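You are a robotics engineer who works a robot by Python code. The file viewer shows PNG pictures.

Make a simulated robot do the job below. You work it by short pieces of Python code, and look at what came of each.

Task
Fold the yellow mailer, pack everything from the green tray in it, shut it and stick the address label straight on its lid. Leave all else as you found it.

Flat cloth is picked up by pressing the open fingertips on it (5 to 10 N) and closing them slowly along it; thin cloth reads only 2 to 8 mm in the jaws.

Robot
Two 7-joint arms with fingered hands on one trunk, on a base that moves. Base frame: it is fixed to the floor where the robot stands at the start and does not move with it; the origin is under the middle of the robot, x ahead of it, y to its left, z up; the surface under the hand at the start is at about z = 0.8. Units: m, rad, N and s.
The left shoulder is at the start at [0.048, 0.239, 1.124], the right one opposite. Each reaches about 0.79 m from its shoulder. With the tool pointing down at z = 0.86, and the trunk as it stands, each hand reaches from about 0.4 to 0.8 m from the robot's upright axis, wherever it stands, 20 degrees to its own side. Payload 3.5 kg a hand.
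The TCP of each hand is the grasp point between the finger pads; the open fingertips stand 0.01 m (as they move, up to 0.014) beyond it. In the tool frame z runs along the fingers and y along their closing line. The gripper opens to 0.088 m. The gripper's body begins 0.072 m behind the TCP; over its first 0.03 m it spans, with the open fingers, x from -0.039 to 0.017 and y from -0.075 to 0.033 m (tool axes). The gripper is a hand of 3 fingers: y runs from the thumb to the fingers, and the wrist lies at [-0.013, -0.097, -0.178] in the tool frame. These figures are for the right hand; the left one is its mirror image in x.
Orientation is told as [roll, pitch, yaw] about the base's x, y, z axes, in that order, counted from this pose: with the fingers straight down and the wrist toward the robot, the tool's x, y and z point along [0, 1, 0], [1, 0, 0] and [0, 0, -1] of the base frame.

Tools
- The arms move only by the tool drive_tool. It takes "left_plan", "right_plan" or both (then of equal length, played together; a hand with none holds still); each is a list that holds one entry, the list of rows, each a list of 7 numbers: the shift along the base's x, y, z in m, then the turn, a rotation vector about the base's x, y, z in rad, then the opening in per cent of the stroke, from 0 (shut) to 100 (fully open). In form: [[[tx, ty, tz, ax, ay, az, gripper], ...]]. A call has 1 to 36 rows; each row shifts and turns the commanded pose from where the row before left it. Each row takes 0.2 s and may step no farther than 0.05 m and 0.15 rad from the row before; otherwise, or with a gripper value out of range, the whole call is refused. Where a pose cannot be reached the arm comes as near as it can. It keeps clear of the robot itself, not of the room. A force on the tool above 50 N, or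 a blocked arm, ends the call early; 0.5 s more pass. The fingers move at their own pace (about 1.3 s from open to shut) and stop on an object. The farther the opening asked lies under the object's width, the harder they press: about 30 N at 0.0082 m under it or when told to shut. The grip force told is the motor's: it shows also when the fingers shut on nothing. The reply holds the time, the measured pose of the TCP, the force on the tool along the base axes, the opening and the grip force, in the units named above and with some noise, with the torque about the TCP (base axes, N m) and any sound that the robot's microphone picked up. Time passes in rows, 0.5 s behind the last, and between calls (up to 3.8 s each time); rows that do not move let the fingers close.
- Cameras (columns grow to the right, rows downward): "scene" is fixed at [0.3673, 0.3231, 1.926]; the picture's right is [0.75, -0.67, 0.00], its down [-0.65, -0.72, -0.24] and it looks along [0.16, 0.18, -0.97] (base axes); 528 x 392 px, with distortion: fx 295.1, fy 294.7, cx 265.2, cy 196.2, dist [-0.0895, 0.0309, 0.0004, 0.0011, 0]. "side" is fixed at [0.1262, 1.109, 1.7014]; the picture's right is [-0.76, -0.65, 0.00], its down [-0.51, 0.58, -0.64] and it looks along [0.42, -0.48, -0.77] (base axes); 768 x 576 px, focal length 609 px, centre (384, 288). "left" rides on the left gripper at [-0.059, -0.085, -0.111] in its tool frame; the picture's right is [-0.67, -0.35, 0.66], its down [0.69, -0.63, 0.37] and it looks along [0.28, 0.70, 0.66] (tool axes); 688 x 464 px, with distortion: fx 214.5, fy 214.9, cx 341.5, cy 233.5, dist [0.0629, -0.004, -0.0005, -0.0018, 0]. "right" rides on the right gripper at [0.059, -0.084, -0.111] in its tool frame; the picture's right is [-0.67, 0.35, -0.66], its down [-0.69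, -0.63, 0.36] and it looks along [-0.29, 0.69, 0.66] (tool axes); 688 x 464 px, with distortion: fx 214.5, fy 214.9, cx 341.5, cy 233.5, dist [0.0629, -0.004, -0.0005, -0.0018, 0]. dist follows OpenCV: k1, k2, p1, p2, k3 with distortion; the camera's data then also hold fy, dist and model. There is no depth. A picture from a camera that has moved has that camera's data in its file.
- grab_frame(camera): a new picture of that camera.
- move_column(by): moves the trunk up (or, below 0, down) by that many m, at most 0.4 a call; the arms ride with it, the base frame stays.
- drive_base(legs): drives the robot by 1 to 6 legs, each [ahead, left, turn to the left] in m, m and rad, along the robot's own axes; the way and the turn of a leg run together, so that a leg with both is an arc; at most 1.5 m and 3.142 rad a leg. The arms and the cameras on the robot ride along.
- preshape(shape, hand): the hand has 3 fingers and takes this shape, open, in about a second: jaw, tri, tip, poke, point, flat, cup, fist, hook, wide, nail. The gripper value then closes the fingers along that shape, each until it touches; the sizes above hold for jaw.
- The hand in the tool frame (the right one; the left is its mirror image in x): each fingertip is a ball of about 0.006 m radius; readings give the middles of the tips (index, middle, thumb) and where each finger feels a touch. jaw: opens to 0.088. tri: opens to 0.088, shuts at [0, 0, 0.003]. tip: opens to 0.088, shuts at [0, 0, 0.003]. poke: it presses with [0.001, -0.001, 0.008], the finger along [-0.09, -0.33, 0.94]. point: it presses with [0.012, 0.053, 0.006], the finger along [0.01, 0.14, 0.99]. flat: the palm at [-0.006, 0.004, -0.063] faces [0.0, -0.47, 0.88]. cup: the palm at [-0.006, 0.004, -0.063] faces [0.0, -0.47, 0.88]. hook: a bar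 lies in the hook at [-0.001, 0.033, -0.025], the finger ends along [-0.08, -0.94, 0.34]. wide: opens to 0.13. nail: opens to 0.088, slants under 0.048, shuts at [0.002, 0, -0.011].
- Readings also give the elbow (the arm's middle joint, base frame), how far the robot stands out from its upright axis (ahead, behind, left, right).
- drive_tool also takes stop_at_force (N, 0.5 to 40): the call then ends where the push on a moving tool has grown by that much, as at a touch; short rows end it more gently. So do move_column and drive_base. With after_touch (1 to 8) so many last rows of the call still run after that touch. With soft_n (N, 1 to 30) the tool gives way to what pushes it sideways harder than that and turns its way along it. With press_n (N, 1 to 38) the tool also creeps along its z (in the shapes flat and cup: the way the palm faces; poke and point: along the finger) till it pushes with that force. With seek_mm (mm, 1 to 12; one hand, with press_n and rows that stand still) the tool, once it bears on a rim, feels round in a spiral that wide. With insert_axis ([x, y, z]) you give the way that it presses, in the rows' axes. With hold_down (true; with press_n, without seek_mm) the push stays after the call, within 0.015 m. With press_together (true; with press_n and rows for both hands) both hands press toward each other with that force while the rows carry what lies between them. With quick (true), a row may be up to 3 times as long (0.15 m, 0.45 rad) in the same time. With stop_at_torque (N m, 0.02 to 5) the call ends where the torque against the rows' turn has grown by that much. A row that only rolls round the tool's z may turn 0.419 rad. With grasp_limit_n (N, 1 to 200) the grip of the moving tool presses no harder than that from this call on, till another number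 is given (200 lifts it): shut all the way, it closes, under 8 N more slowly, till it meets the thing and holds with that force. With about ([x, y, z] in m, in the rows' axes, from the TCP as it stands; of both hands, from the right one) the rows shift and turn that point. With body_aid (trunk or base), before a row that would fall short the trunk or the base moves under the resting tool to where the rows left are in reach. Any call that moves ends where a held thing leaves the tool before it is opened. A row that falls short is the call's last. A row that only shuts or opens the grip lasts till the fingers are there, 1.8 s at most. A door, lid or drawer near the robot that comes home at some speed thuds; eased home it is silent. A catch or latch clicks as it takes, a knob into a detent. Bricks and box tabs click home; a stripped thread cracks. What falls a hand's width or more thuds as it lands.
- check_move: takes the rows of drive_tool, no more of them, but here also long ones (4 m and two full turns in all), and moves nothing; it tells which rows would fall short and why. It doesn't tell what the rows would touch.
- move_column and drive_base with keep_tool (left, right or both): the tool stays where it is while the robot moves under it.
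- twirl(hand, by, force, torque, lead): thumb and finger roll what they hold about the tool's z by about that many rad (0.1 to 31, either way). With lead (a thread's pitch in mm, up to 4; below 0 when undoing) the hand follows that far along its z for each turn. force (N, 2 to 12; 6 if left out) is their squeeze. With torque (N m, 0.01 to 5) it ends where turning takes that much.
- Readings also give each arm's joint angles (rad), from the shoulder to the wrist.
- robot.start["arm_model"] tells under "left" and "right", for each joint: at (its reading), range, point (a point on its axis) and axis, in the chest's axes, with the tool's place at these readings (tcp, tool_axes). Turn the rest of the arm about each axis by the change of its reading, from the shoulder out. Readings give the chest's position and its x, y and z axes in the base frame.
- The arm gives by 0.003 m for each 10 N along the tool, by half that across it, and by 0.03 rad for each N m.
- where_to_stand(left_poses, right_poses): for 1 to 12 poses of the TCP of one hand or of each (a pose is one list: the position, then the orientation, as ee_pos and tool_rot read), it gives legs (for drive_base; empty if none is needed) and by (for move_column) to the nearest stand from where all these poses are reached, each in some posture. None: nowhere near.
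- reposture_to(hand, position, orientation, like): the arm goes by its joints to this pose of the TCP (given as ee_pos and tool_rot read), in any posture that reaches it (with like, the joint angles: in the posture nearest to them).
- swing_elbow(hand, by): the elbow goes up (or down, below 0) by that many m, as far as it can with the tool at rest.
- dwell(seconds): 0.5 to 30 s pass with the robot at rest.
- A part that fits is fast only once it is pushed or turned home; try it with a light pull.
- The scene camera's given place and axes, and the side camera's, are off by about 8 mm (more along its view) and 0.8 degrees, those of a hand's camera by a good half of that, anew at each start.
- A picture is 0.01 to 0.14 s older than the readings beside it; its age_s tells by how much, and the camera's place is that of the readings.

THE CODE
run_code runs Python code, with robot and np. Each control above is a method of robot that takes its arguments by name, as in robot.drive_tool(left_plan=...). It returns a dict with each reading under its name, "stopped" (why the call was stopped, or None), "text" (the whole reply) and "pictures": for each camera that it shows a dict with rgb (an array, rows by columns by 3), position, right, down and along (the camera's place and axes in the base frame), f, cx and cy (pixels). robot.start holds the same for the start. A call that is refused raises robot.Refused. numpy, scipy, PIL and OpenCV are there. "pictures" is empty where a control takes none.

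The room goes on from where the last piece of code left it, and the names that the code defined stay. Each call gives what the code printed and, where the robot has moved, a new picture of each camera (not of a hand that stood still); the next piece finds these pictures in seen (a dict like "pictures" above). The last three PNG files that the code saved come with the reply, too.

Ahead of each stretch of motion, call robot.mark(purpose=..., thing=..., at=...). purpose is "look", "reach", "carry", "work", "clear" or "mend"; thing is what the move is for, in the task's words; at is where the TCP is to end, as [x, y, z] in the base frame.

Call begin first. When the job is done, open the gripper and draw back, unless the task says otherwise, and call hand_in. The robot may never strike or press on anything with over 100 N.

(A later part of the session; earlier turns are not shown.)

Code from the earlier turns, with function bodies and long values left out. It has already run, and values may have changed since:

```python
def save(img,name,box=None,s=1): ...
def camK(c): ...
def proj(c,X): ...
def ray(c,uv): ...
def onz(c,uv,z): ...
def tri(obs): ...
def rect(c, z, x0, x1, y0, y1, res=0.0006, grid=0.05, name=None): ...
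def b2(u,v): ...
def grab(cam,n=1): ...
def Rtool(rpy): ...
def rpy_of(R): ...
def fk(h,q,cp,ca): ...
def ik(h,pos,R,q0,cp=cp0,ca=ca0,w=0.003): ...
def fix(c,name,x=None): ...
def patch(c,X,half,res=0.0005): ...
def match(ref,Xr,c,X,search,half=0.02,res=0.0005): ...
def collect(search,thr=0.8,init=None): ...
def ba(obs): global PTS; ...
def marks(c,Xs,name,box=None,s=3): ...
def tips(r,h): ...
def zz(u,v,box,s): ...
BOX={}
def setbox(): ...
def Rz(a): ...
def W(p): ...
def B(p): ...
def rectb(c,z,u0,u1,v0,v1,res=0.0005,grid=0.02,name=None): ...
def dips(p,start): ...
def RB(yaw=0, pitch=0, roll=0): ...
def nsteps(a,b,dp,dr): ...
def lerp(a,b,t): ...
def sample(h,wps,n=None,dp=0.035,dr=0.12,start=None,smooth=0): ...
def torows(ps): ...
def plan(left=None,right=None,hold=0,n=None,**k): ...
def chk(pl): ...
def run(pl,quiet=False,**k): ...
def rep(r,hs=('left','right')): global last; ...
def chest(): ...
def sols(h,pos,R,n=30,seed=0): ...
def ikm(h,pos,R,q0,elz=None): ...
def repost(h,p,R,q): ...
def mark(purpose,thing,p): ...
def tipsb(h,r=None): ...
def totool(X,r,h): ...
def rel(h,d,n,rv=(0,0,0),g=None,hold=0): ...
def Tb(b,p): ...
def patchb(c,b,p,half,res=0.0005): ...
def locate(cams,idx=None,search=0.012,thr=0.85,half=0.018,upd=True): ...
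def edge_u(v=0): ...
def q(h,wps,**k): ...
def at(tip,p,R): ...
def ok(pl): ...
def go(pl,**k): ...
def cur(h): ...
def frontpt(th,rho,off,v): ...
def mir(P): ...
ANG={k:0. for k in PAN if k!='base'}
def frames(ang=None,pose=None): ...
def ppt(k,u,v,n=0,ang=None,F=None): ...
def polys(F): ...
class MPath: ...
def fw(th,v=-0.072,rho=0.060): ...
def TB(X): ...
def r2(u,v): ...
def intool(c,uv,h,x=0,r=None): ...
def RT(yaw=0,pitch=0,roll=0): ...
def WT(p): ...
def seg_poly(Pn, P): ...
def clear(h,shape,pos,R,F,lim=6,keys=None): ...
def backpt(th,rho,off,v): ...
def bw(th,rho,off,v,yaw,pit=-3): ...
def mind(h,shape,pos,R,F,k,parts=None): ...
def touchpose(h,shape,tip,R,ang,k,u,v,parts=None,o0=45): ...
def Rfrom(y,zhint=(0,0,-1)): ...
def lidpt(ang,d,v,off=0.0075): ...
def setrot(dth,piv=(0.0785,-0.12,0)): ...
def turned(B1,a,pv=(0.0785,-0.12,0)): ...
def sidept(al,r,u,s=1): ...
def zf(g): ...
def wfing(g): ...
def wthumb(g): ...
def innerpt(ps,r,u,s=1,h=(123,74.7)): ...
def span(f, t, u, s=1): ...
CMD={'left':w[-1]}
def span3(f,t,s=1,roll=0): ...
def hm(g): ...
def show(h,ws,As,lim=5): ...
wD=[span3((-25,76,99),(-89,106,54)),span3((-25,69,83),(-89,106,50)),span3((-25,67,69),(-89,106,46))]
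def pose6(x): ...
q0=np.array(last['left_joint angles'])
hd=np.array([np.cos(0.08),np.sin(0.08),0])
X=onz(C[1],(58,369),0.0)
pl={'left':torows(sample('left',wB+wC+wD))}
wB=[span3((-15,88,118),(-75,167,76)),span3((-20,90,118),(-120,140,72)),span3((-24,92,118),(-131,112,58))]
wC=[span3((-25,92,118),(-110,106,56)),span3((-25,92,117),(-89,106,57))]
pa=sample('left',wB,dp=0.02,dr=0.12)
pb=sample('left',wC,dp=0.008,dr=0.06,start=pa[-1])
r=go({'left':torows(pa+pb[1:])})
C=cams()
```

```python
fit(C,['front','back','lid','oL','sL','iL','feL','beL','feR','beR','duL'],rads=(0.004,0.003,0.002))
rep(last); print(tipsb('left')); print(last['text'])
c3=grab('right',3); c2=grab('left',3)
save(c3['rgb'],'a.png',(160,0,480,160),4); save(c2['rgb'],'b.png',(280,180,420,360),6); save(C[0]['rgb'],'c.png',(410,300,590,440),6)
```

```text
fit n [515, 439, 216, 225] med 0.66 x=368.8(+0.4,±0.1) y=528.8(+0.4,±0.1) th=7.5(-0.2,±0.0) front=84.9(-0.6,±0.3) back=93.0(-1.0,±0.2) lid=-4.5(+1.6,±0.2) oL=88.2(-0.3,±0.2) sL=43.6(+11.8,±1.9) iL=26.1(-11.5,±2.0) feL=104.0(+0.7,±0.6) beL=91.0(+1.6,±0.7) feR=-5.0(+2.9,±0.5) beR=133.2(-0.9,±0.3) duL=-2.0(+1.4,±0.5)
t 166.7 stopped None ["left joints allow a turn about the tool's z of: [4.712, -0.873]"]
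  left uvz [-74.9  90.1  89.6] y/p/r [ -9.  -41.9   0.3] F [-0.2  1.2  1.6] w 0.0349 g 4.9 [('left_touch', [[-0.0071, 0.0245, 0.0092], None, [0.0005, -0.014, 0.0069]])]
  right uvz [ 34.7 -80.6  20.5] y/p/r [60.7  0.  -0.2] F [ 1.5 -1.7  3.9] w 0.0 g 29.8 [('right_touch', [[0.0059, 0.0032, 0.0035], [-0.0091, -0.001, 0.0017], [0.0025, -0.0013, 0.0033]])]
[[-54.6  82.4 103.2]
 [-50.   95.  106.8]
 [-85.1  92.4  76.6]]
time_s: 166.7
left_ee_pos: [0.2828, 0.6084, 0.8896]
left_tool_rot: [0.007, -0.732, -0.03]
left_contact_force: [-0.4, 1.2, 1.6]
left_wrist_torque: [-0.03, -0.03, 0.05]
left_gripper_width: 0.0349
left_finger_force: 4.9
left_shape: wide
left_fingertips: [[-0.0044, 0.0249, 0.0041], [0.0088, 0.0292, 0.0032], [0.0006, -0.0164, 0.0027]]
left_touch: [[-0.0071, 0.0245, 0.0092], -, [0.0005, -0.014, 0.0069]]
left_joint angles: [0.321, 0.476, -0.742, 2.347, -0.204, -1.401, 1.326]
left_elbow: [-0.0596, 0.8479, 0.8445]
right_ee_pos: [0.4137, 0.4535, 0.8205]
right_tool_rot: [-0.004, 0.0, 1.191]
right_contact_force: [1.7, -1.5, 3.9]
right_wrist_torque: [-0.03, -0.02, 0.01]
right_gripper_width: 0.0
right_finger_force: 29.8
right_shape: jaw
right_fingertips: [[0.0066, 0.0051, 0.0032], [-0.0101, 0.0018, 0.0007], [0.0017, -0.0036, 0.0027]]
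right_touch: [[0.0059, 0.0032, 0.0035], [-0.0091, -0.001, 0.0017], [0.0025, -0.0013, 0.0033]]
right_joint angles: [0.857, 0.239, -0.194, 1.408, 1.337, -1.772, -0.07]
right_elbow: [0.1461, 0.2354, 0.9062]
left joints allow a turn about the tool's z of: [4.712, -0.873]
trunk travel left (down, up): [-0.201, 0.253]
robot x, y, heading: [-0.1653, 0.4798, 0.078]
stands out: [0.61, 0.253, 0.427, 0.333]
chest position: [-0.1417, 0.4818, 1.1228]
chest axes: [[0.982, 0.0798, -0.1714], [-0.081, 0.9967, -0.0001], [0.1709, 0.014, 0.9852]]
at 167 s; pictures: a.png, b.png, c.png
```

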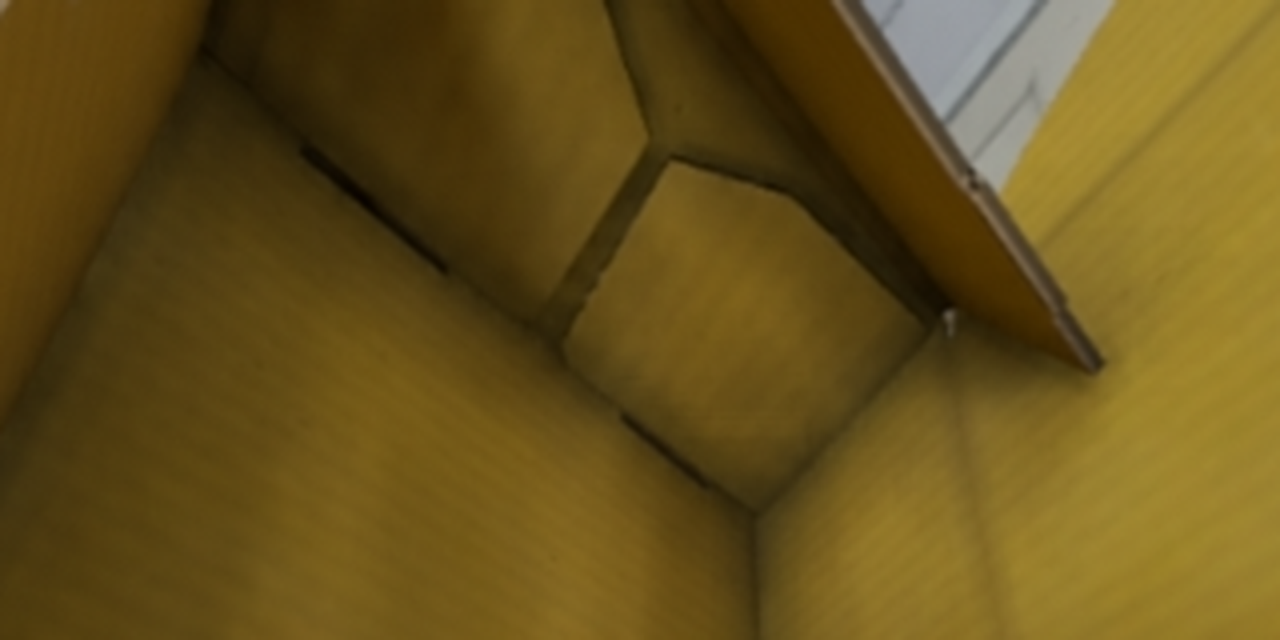

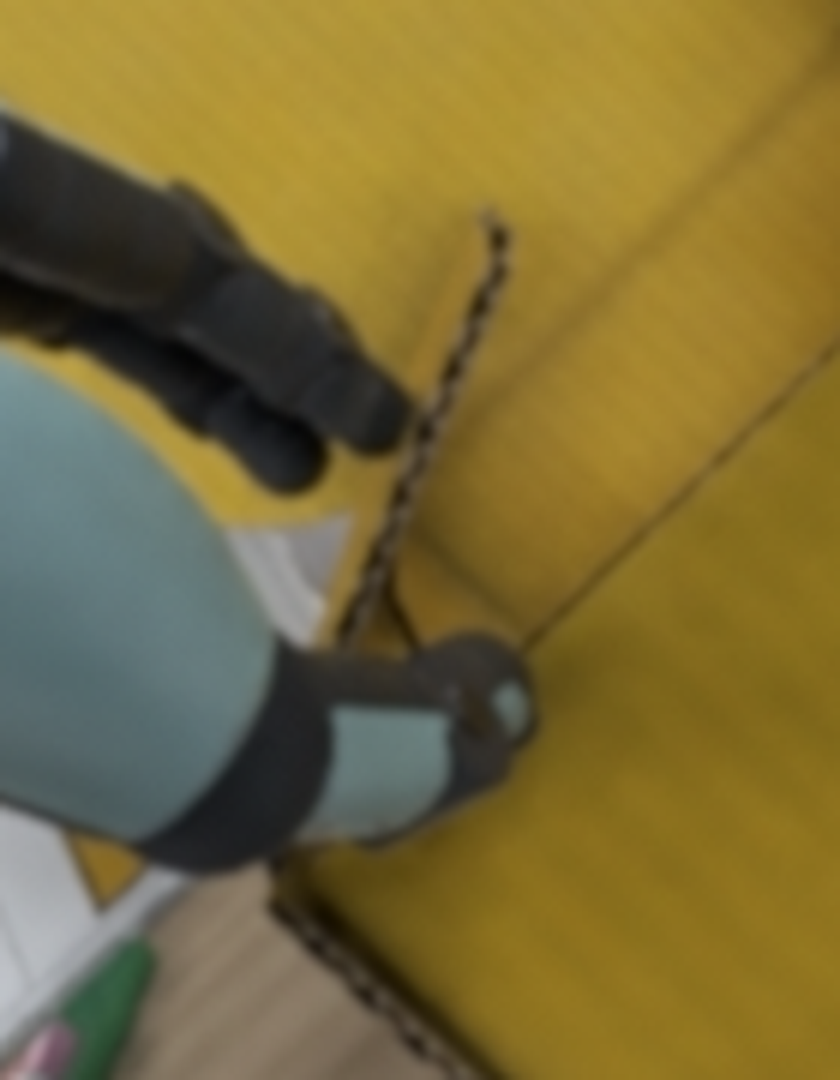

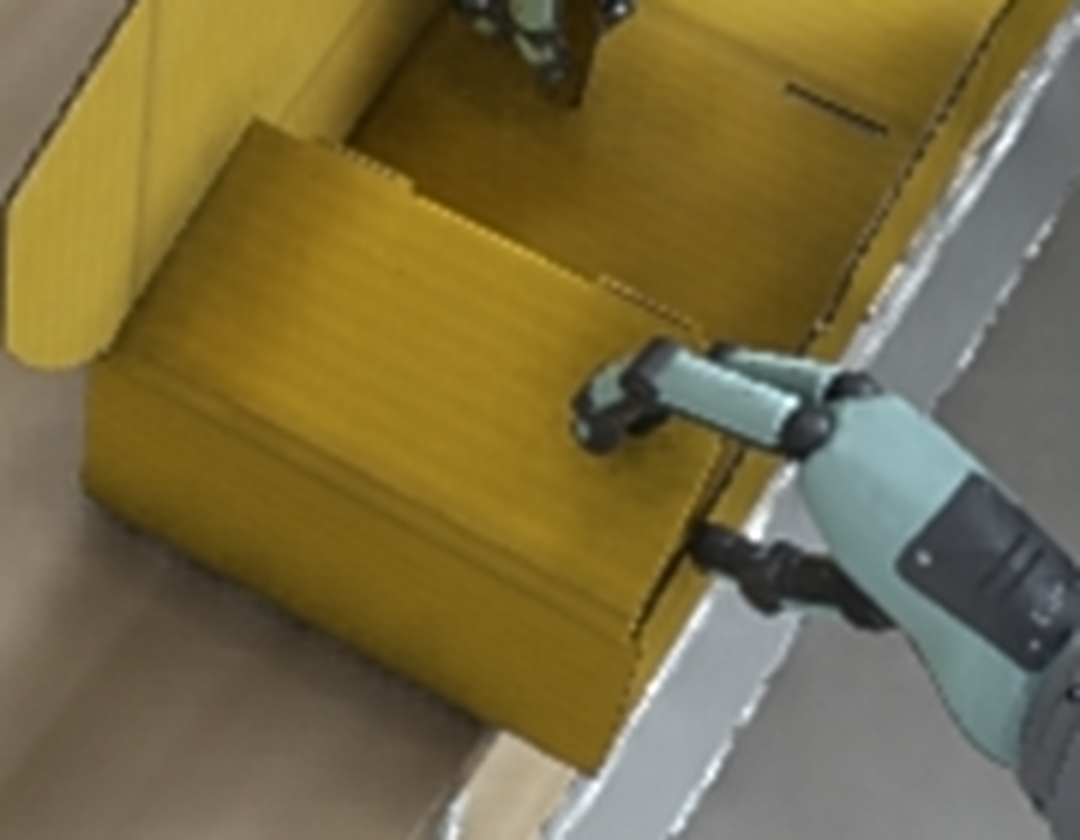

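```python
mark('work','yellow mailer (hold it down)',cur('right')[0])
r=robot.drive_tool(right_plan=[[[0,0,0,0,0,0,0]]*2],press_n=12,hold_down=True); rep(r); print(tipsb('left'))
p,R,g=cur('left'); T=np.array(last['left_fingertips']); th=p+R@T[2]
w=[]
for yw,pt,d in ((-13,-30,(-1,0,-3)),(-19,-16,(-1.5,0,-6)),(-25,-7,(-2,0,-8))):
    Rk=RB(yw,pt); w.append((th+Rz(BOX['th'])@np.array(d)/1000-Rk@T[2],Rk,g)); print((B(w[-1][0]+T@Rk.T)*1000).round())
pl=plan(left=w,dp=0.005,dr=0.06); print(len(pl['left']))
mark('work','yellow mailer (fold the left inner wall over the ears)',w[-1][0])
r=go(pl,stop_at_force=8); rep(r,['right']); print(tipsb('left'))
ANG.update(front=90,feL=94,sL=60,iL=42)
C=cams(); views(C,(0,2,3))
```

```text
t 167.6 stopped None ["right joints allow a turn about the tool's z of: [1.745, -1.222]"]
  left uvz [-75.4  90.4  89.7] y/p/r [ -9.  -41.9   0.3] F [-0.5  1.1  2.9] w 0.0283 g 0.9 [('left_touch', [[-0.0083, 0.021, 0.0088], None, [-0.0003, -0.015, 0.0071]])]
  right uvz [ 34.8 -80.3  20. ] y/p/r [60.7  0.  -0.4] F [ 0.2 -2.6 10.5] w 0.0 g 29.9 [('right_touch', [[0.0062, 0.004, 0.0027], [-0.0088, -0.0006, 0.0008], [0.002, -0.0005, 0.0028]])]
[[-58.4  82.8 101.2]
 [-57.   96.2 101.2]
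 [-87.7  91.7  75.5]]
[[-55.  80.  91.]
 [-53.  93.  91.]
 [-88.  91.  72.]]
[[-54.  75.  79.]
 [-50.  88.  79.]
 [-89.  91.  69.]]
[[-55.  71.  71.]
 [-50.  84.  71.]
 [-89.  91.  67.]]
12
t 170.3 stopped None ["left joints allow a turn about the tool's z of: [5.236, -1.047]"]
  left uvz [-72.7  84.5  73.6] y/p/r [-24.9  -7.6   0.2] F [-0.1  0.7  3. ] w 0.0316 g 0.1 [('left_touch', [None, [0.0131, 0.0182, 0.0086], [0.003, -0.0157, 0.0021]])]
t 170.3 stopped None ["left joints allow a turn about the tool's z of: [5.236, -1.047]"]
  right uvz [ 34.2 -80.8  19.6] y/p/r [60.7 -0.1 -0.4] F [ 1.5 -2.3 11.9] w 0.0 g 30.3 [('right_touch', [[0.0061, 0.0035, 0.0029], [-0.0088, -0.001, 0.001], [0.0022, -0.0012, 0.0031]])]
[[-55.4  71.2  73. ]
 [-50.2  84.2  74.1]
 [-92.6  92.8  68.4]]
at 170 s; pictures: scene, left, side, a.png, b.png, c.png
```

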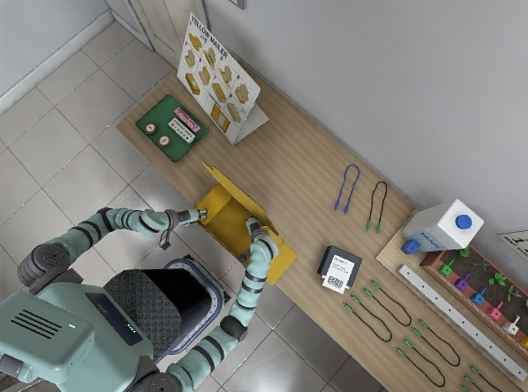

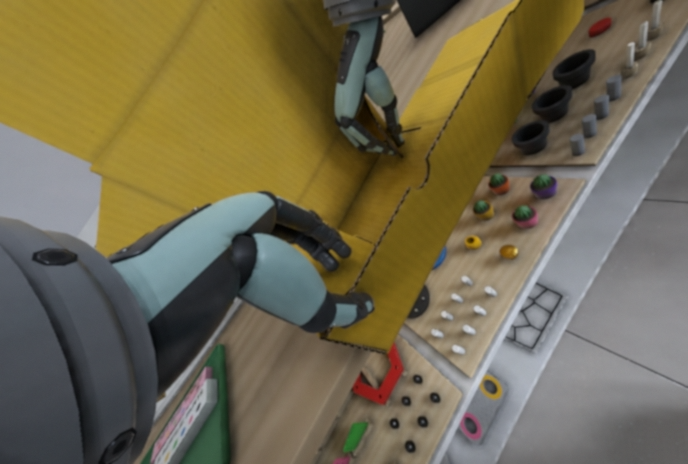

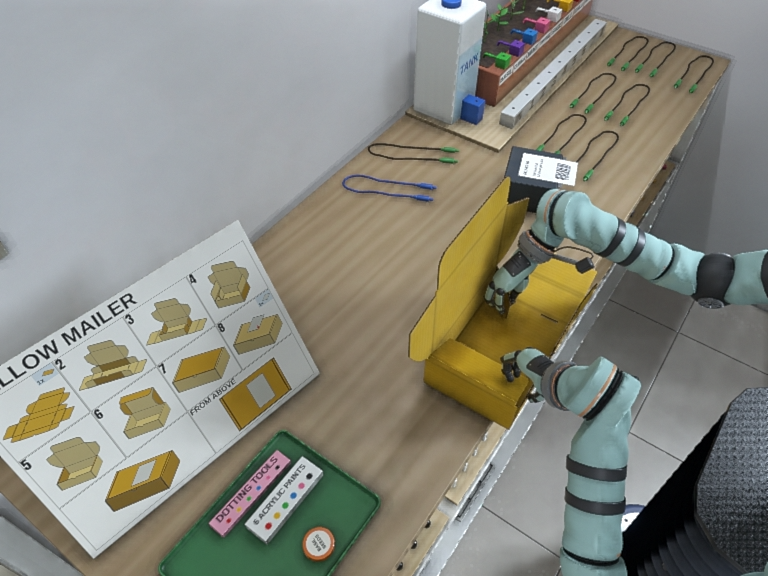

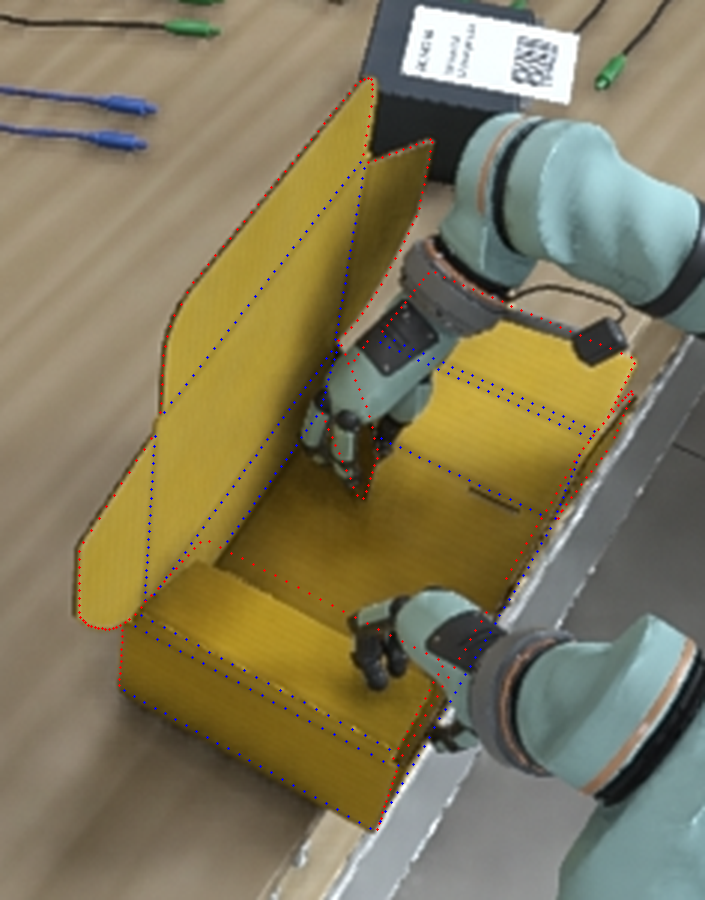

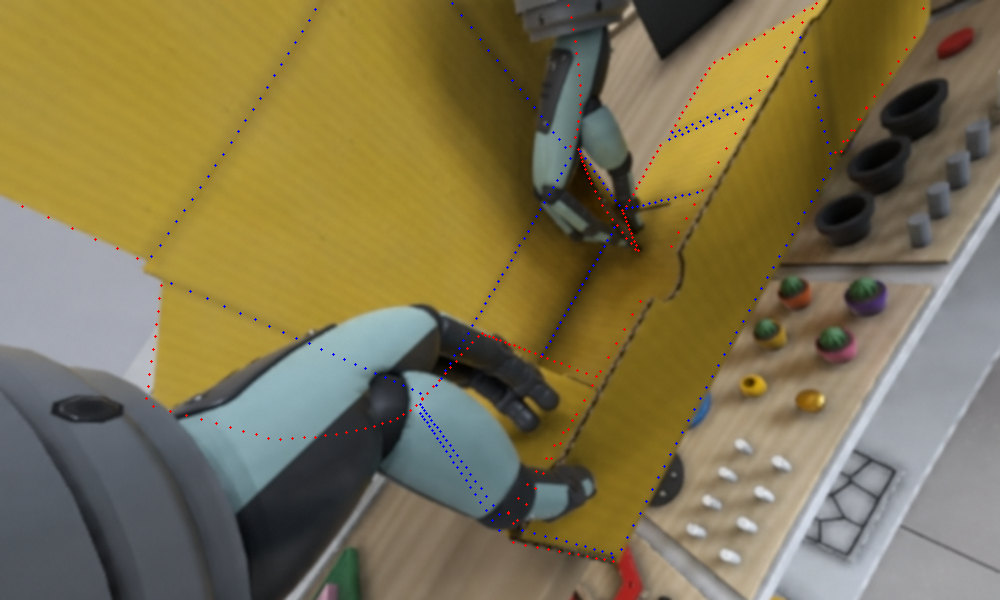

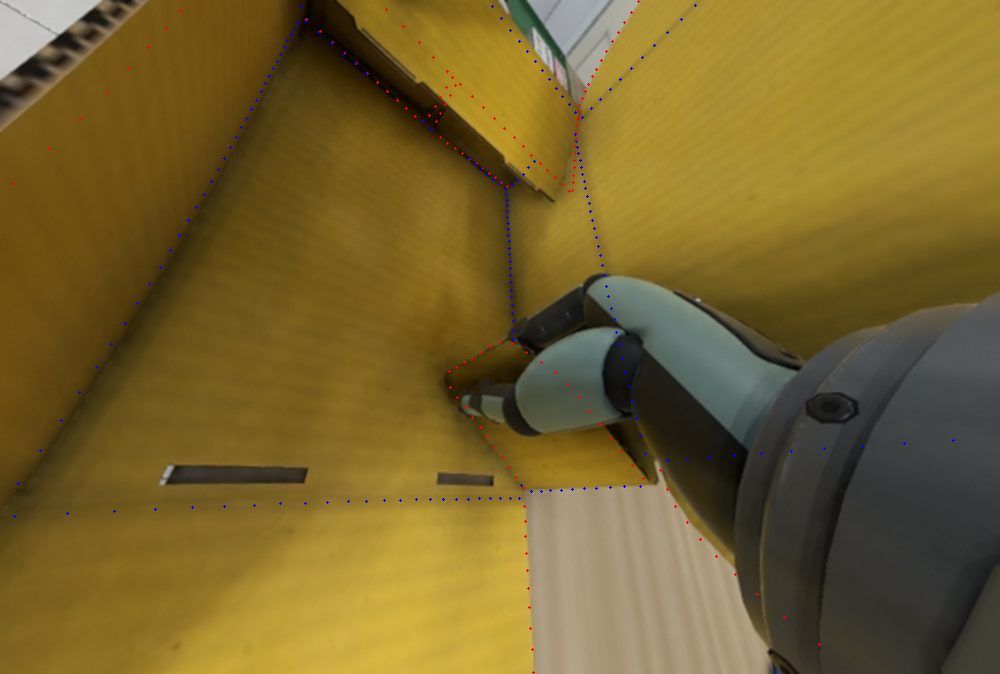

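```python
ANG.update(front=85,sL=66,iL=48)
fit(C,['front','back','lid','oL','sL','iL'],rads=(0.006,0.004,0.003,0.002))
def fpose(f,yw,pt,g,s=1):
    Rk=RB(yw,pt); return (at(wfing(g)*np.array([s,1,1]),np.array(f)/1000,Rk),Rk,g)
w1=fpose((-30,68,72),-32,-6,68)
w=[fpose((-24,67,72),-50,-6,68),fpose((-18,67,72),-70,-7,68),fpose((-12,68,72),-90,-10,68)]
show('left',[w1]+w,[{}]*4,12)
pa=sample('left',[w1],n=4); pa=[pa[0]]+[(a,b,68) for a,b,_ in pa[1:]]
pb=sample('left',w,start=pa[-1],dp=0.012,dr=0.12)
mark('work','yellow mailer (fold the left inner wall over the ears)',w[-1][0])
r=go({'left':torows(pa+pb[1:])}); rep(r,['right']); print(tipsb('left'))
C=cams(); fit(C,['front','back','lid','oL','iL'],rads=(0.008,0.005,0.003,0.002)); views(C,(0,2,3))
```

```text
fit n [527, 472, 258, 209] med 0.68 x=368.7(-0.1,±0.1) y=529.5(+0.7,±0.1) th=7.2(-0.3,±0.0) front=85.2(+0.2,±0.2) back=92.3(-0.7,±0.1) lid=-3.4(+1.1,±0.2) oL=90.1(+1.9,±0.2) sL=31.3(-34.7,±2.9) iL=82.0(+34.0,±3.0)
[-74.  93.  69.] [-32.  -6.   0.] 68 ['idx2-iL 9-', 'mid2-iL 4-']
[-58. 104.  69.] [-50.  -6.   0.] 68 ['idx2-iL 8-', 'mid2-iL 5-', 'th-oL 11-']
[-37. 113.  68.] [-70.  -7.   0.] 68 ['idx2-iL 7-', 'mid2-iL 5-']
[-14. 118.  65.] [-90. -10.   0.] 68 ['idx2-iL 6-', 'mid2-iL 6-']
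t 174.0 stopped None ["left joints allow a turn about the tool's z of: [3.665, -2.618]"]
  left uvz [-12.4 119.2  65.4] y/p/r [-89.9 -10.2  -0.1] F [-0.5  0.3  0.6] w 0.0896 g 0.0 [('left_touch', [None, [0.0095, 0.0493, 0.0072], None])]
t 174.0 stopped None ["left joints allow a turn about the tool's z of: [3.665, -2.618]"]
  right uvz [ 34.8 -81.3  19.5] y/p/r [61.   0.  -0.4] F [ 1.1 -2.7 11.8] w 0.0 g 30.0 [('right_touch', [[0.0058, 0.002, 0.0024], [-0.0077, -0.0012, 0.0031], [0.0012, -0.0024, 0.0028]])]
[[-17.3  70.5  72.4]
 [ -2.4  68.   71.7]
 [-11.4 168.8  55.7]]
fit n [473, 495, 287, 210] med 0.69 x=368.6(-0.1,±0.1) y=529.9(+0.4,±0.1) th=7.3(+0.1,±0.0) front=83.2(-1.9,±0.2) back=92.0(-0.3,±0.1) lid=-2.9(+0.5,±0.2) oL=90.2(+0.1,±0.2) iL=75.2(-6.8,±0.3)
at 174 s; pictures: scene, left, side, a.png, b.png, c.png
```

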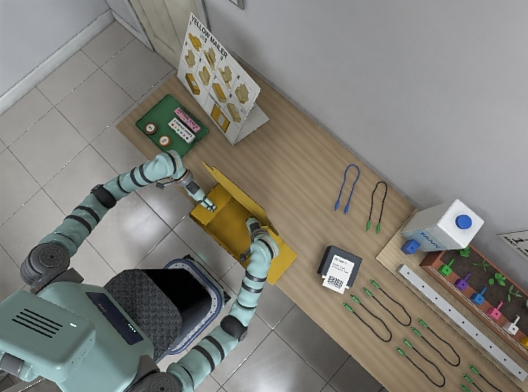

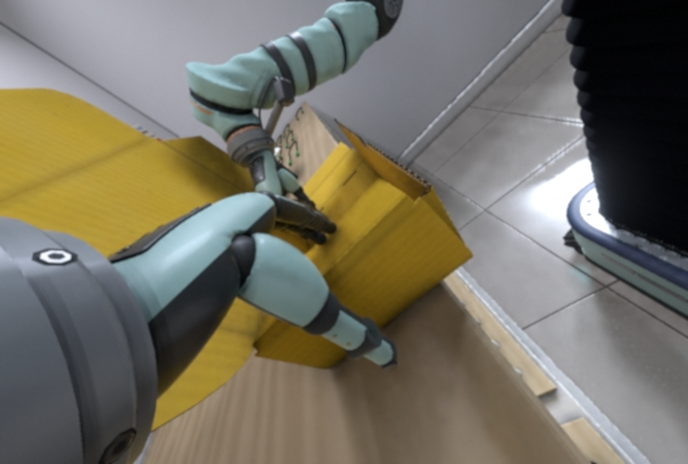

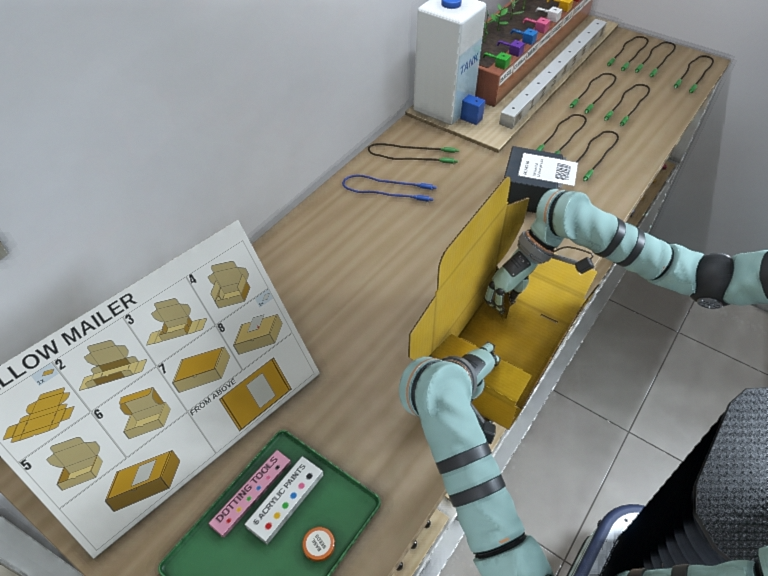

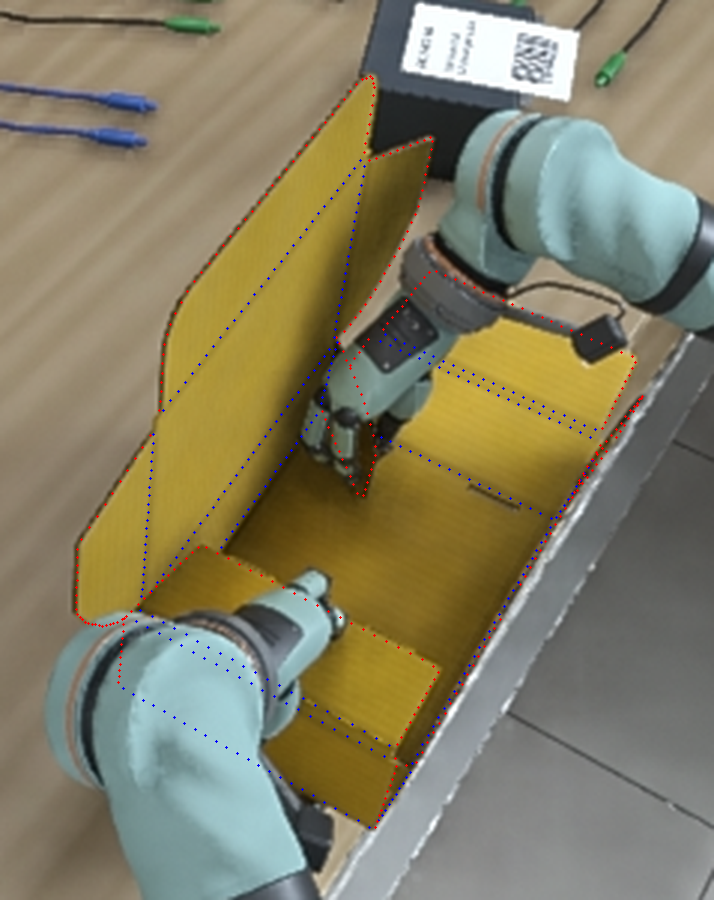

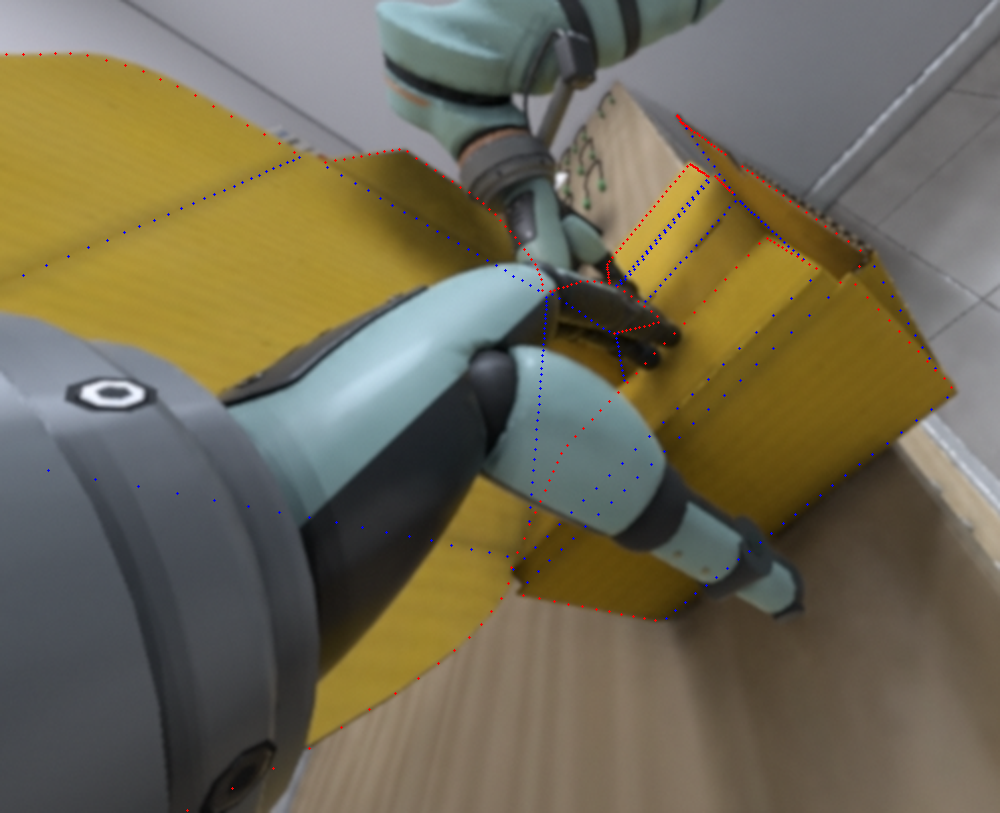

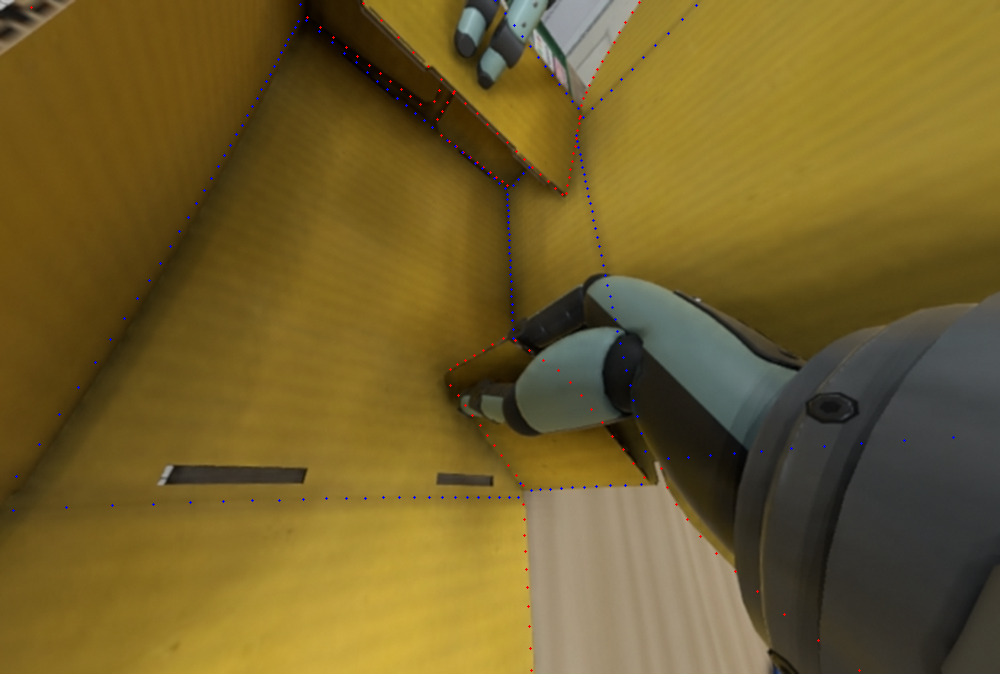

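```python
w=[span((68,66),(146,56),-8),span((72,52),(135,50),-6),span((84,35),(131.5,36),-5),span((98,26),(131,27),-5),span((108.5,23),(130.8,23.5),-5)]
for x in w: print((B(x[0])*1000).round(),round(x[2]))
pl=plan(left=w,dp=0.005,dr=0.06,hold=2); print(len(pl['left']))
mark('work','yellow mailer (fold the left inner wall down into its slots)',w[-1][0])
r=go(pl,stop_at_force=10,grasp_limit_n=7); rep(r,['right']); print(tipsb('left'))
ANG.update(sL=85,iL=90,front=86)
C=cams(); views(C,(0,2,3))
```

```text
[-10. 107.  64.] 51
[ -8. 104.  54.] 39
[ -7. 108.  38.] 27
[ -7. 114.  29.] 16
[ -7. 120.  26.] 8
14
t 177.3 stopped None ["left joints allow a turn about the tool's z of: [3.665, -2.618]"]
  left uvz [ -8.3 118.   25.8] y/p/r [-89.9   1.6   0.2] F [-0.6 -3.1  0.4] w 0.0237 g 7.1 [('left_touch', [[-0.0053, 0.0132, 0.004], [0.0087, 0.0135, 0.0037], [0.0001, -0.0069, 0.0008]])]
t 177.3 stopped None ["left joints allow a turn about the tool's z of: [3.665, -2.618]"]
  right uvz [ 34.6 -81.9  19.6] y/p/r [61.  -0.1 -0.4] F [ 0.9 -0.7 11.9] w 0.0 g 29.9 [('right_touch', [[0.0055, 0.0019, 0.0034], [-0.0081, -0.0015, 0.0027], [0.0015, -0.0016, 0.0027]])]
[[-13.2 101.8  23. ]
 [  0.1 100.6  24.5]
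 [ -9.  130.   24.6]]
at 177 s; pictures: scene, left, side, a.png, b.png, c.png
```

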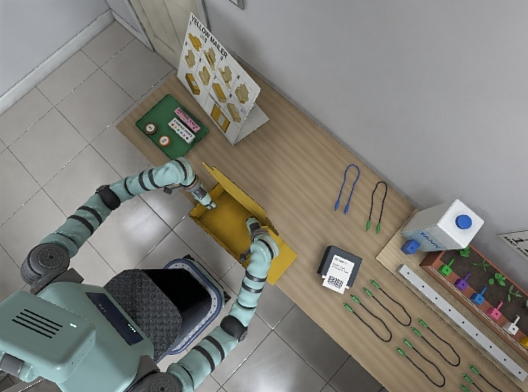

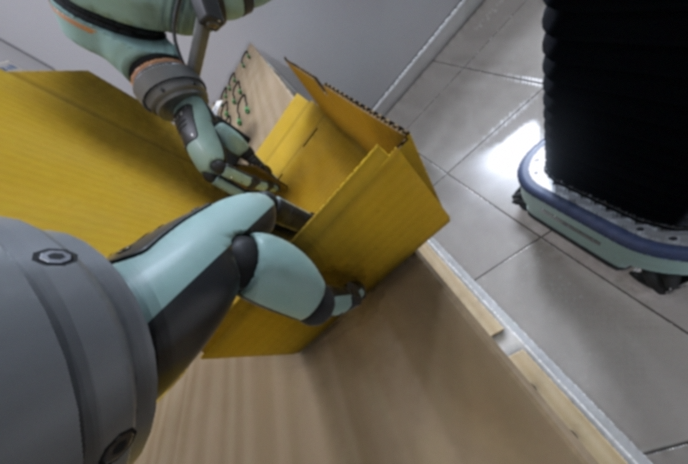

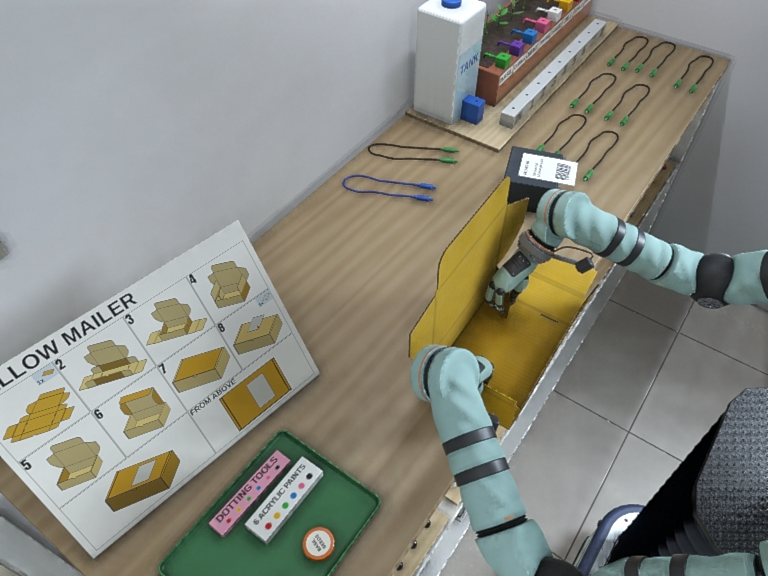

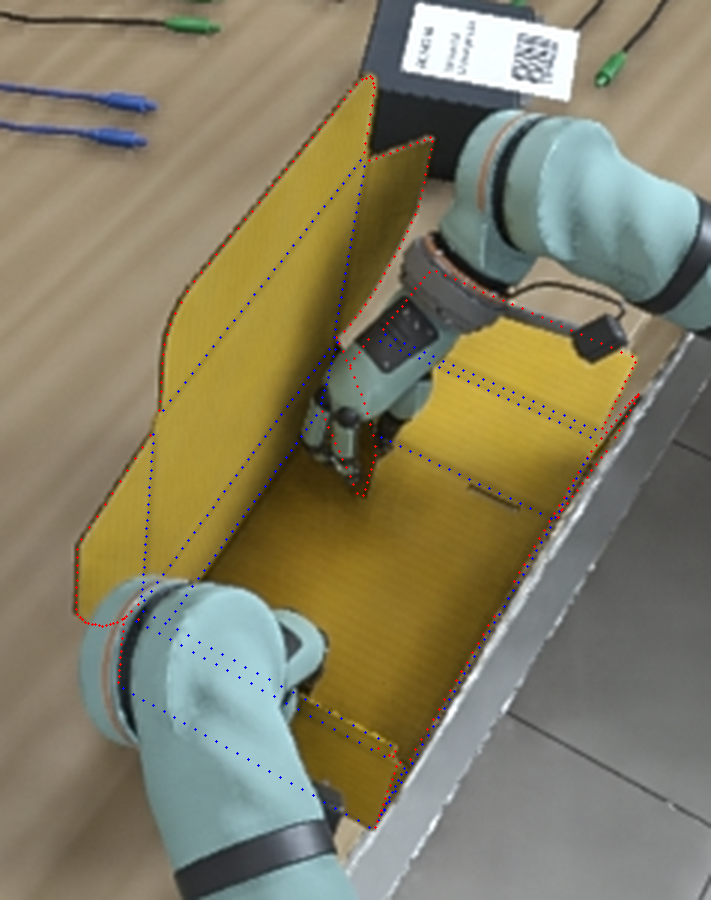

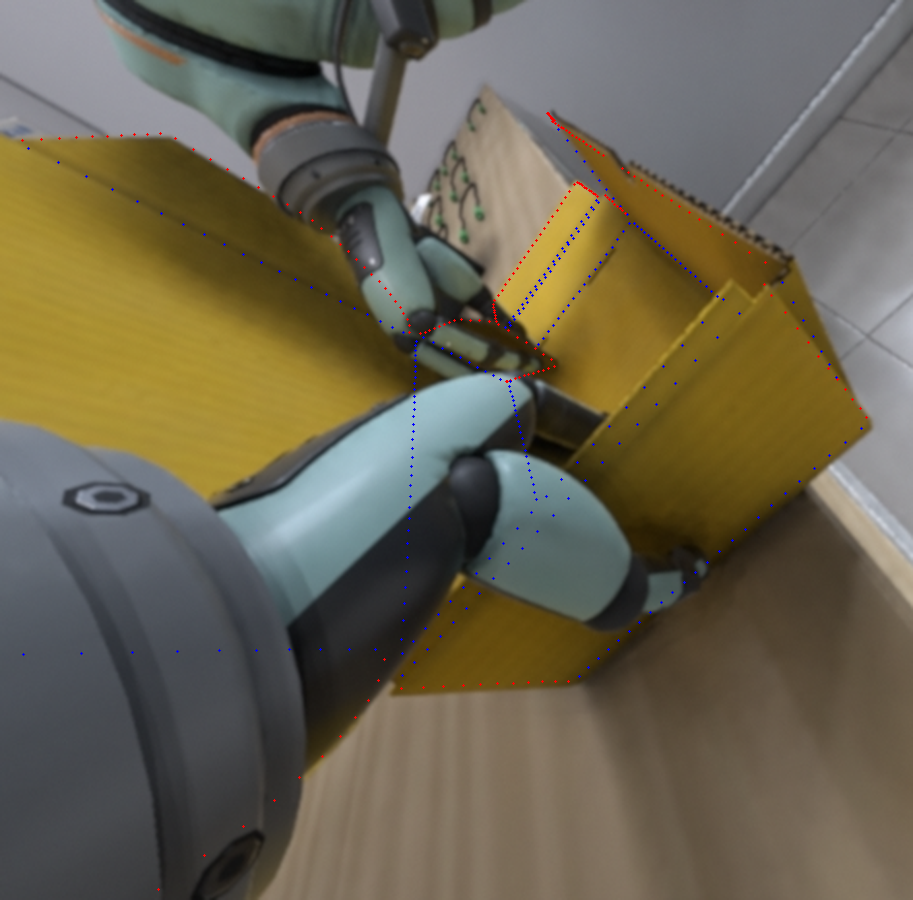

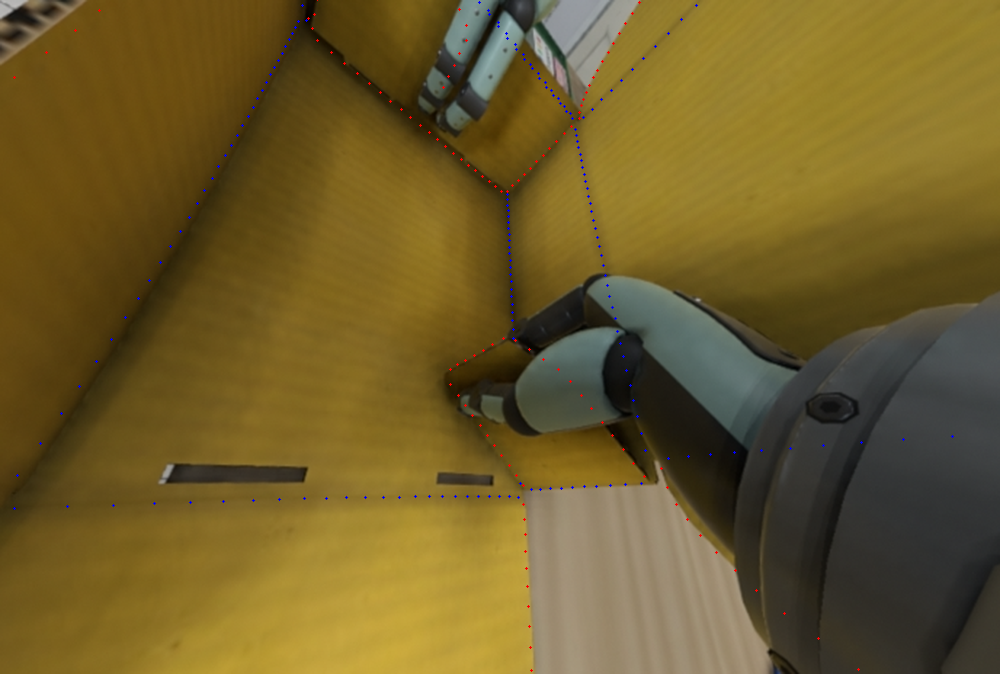

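```python
mark('work','yellow mailer (press the left inner wall against the ears)',cur('left')[0])
r=run({'left':[[0,0,0,0,0,0,0]]*3},grasp_limit_n=25); rep(r,['right']); print(tipsb('left'))
C=cams(); c3=grab('right',3); c2=grab('left',3)
save(c3['rgb'],'a.png',(160,0,480,160),4); save(c2['rgb'],'b.png',(270,100,470,320),5)
```

```text
t 178.4 stopped None ["left joints allow a turn about the tool's z of: [3.665, -2.618]"]
  left uvz [ -7.9 121.3  24.2] y/p/r [-89.7   1.7   0.2] F [-0.   2.1  0.2] w 0.0147 g 21.1 [('left_touch', [[-0.0062, 0.0082, 0.0024], [0.0089, 0.0077, 0.0014], [0.0001, -0.0051, 0.0007]])]
t 178.4 stopped None ["left joints allow a turn about the tool's z of: [3.665, -2.618]"]
  right uvz [ 35.  -81.4  19.6] y/p/r [60.9 -0.  -0.4] F [ 1.4 -3.6 13.1] w 0.0 g 29.9 [('right_touch', [[0.006, 0.0018, 0.003], [-0.0079, -0.0013, 0.0014], [0.0023, -0.0022, 0.003]])]
[[-13.9 110.3  21.6]
 [  1.6 109.4  22.1]
 [ -8.4 130.6  23.7]]
at 178 s; pictures: scene, left, side, a.png, b.png
```

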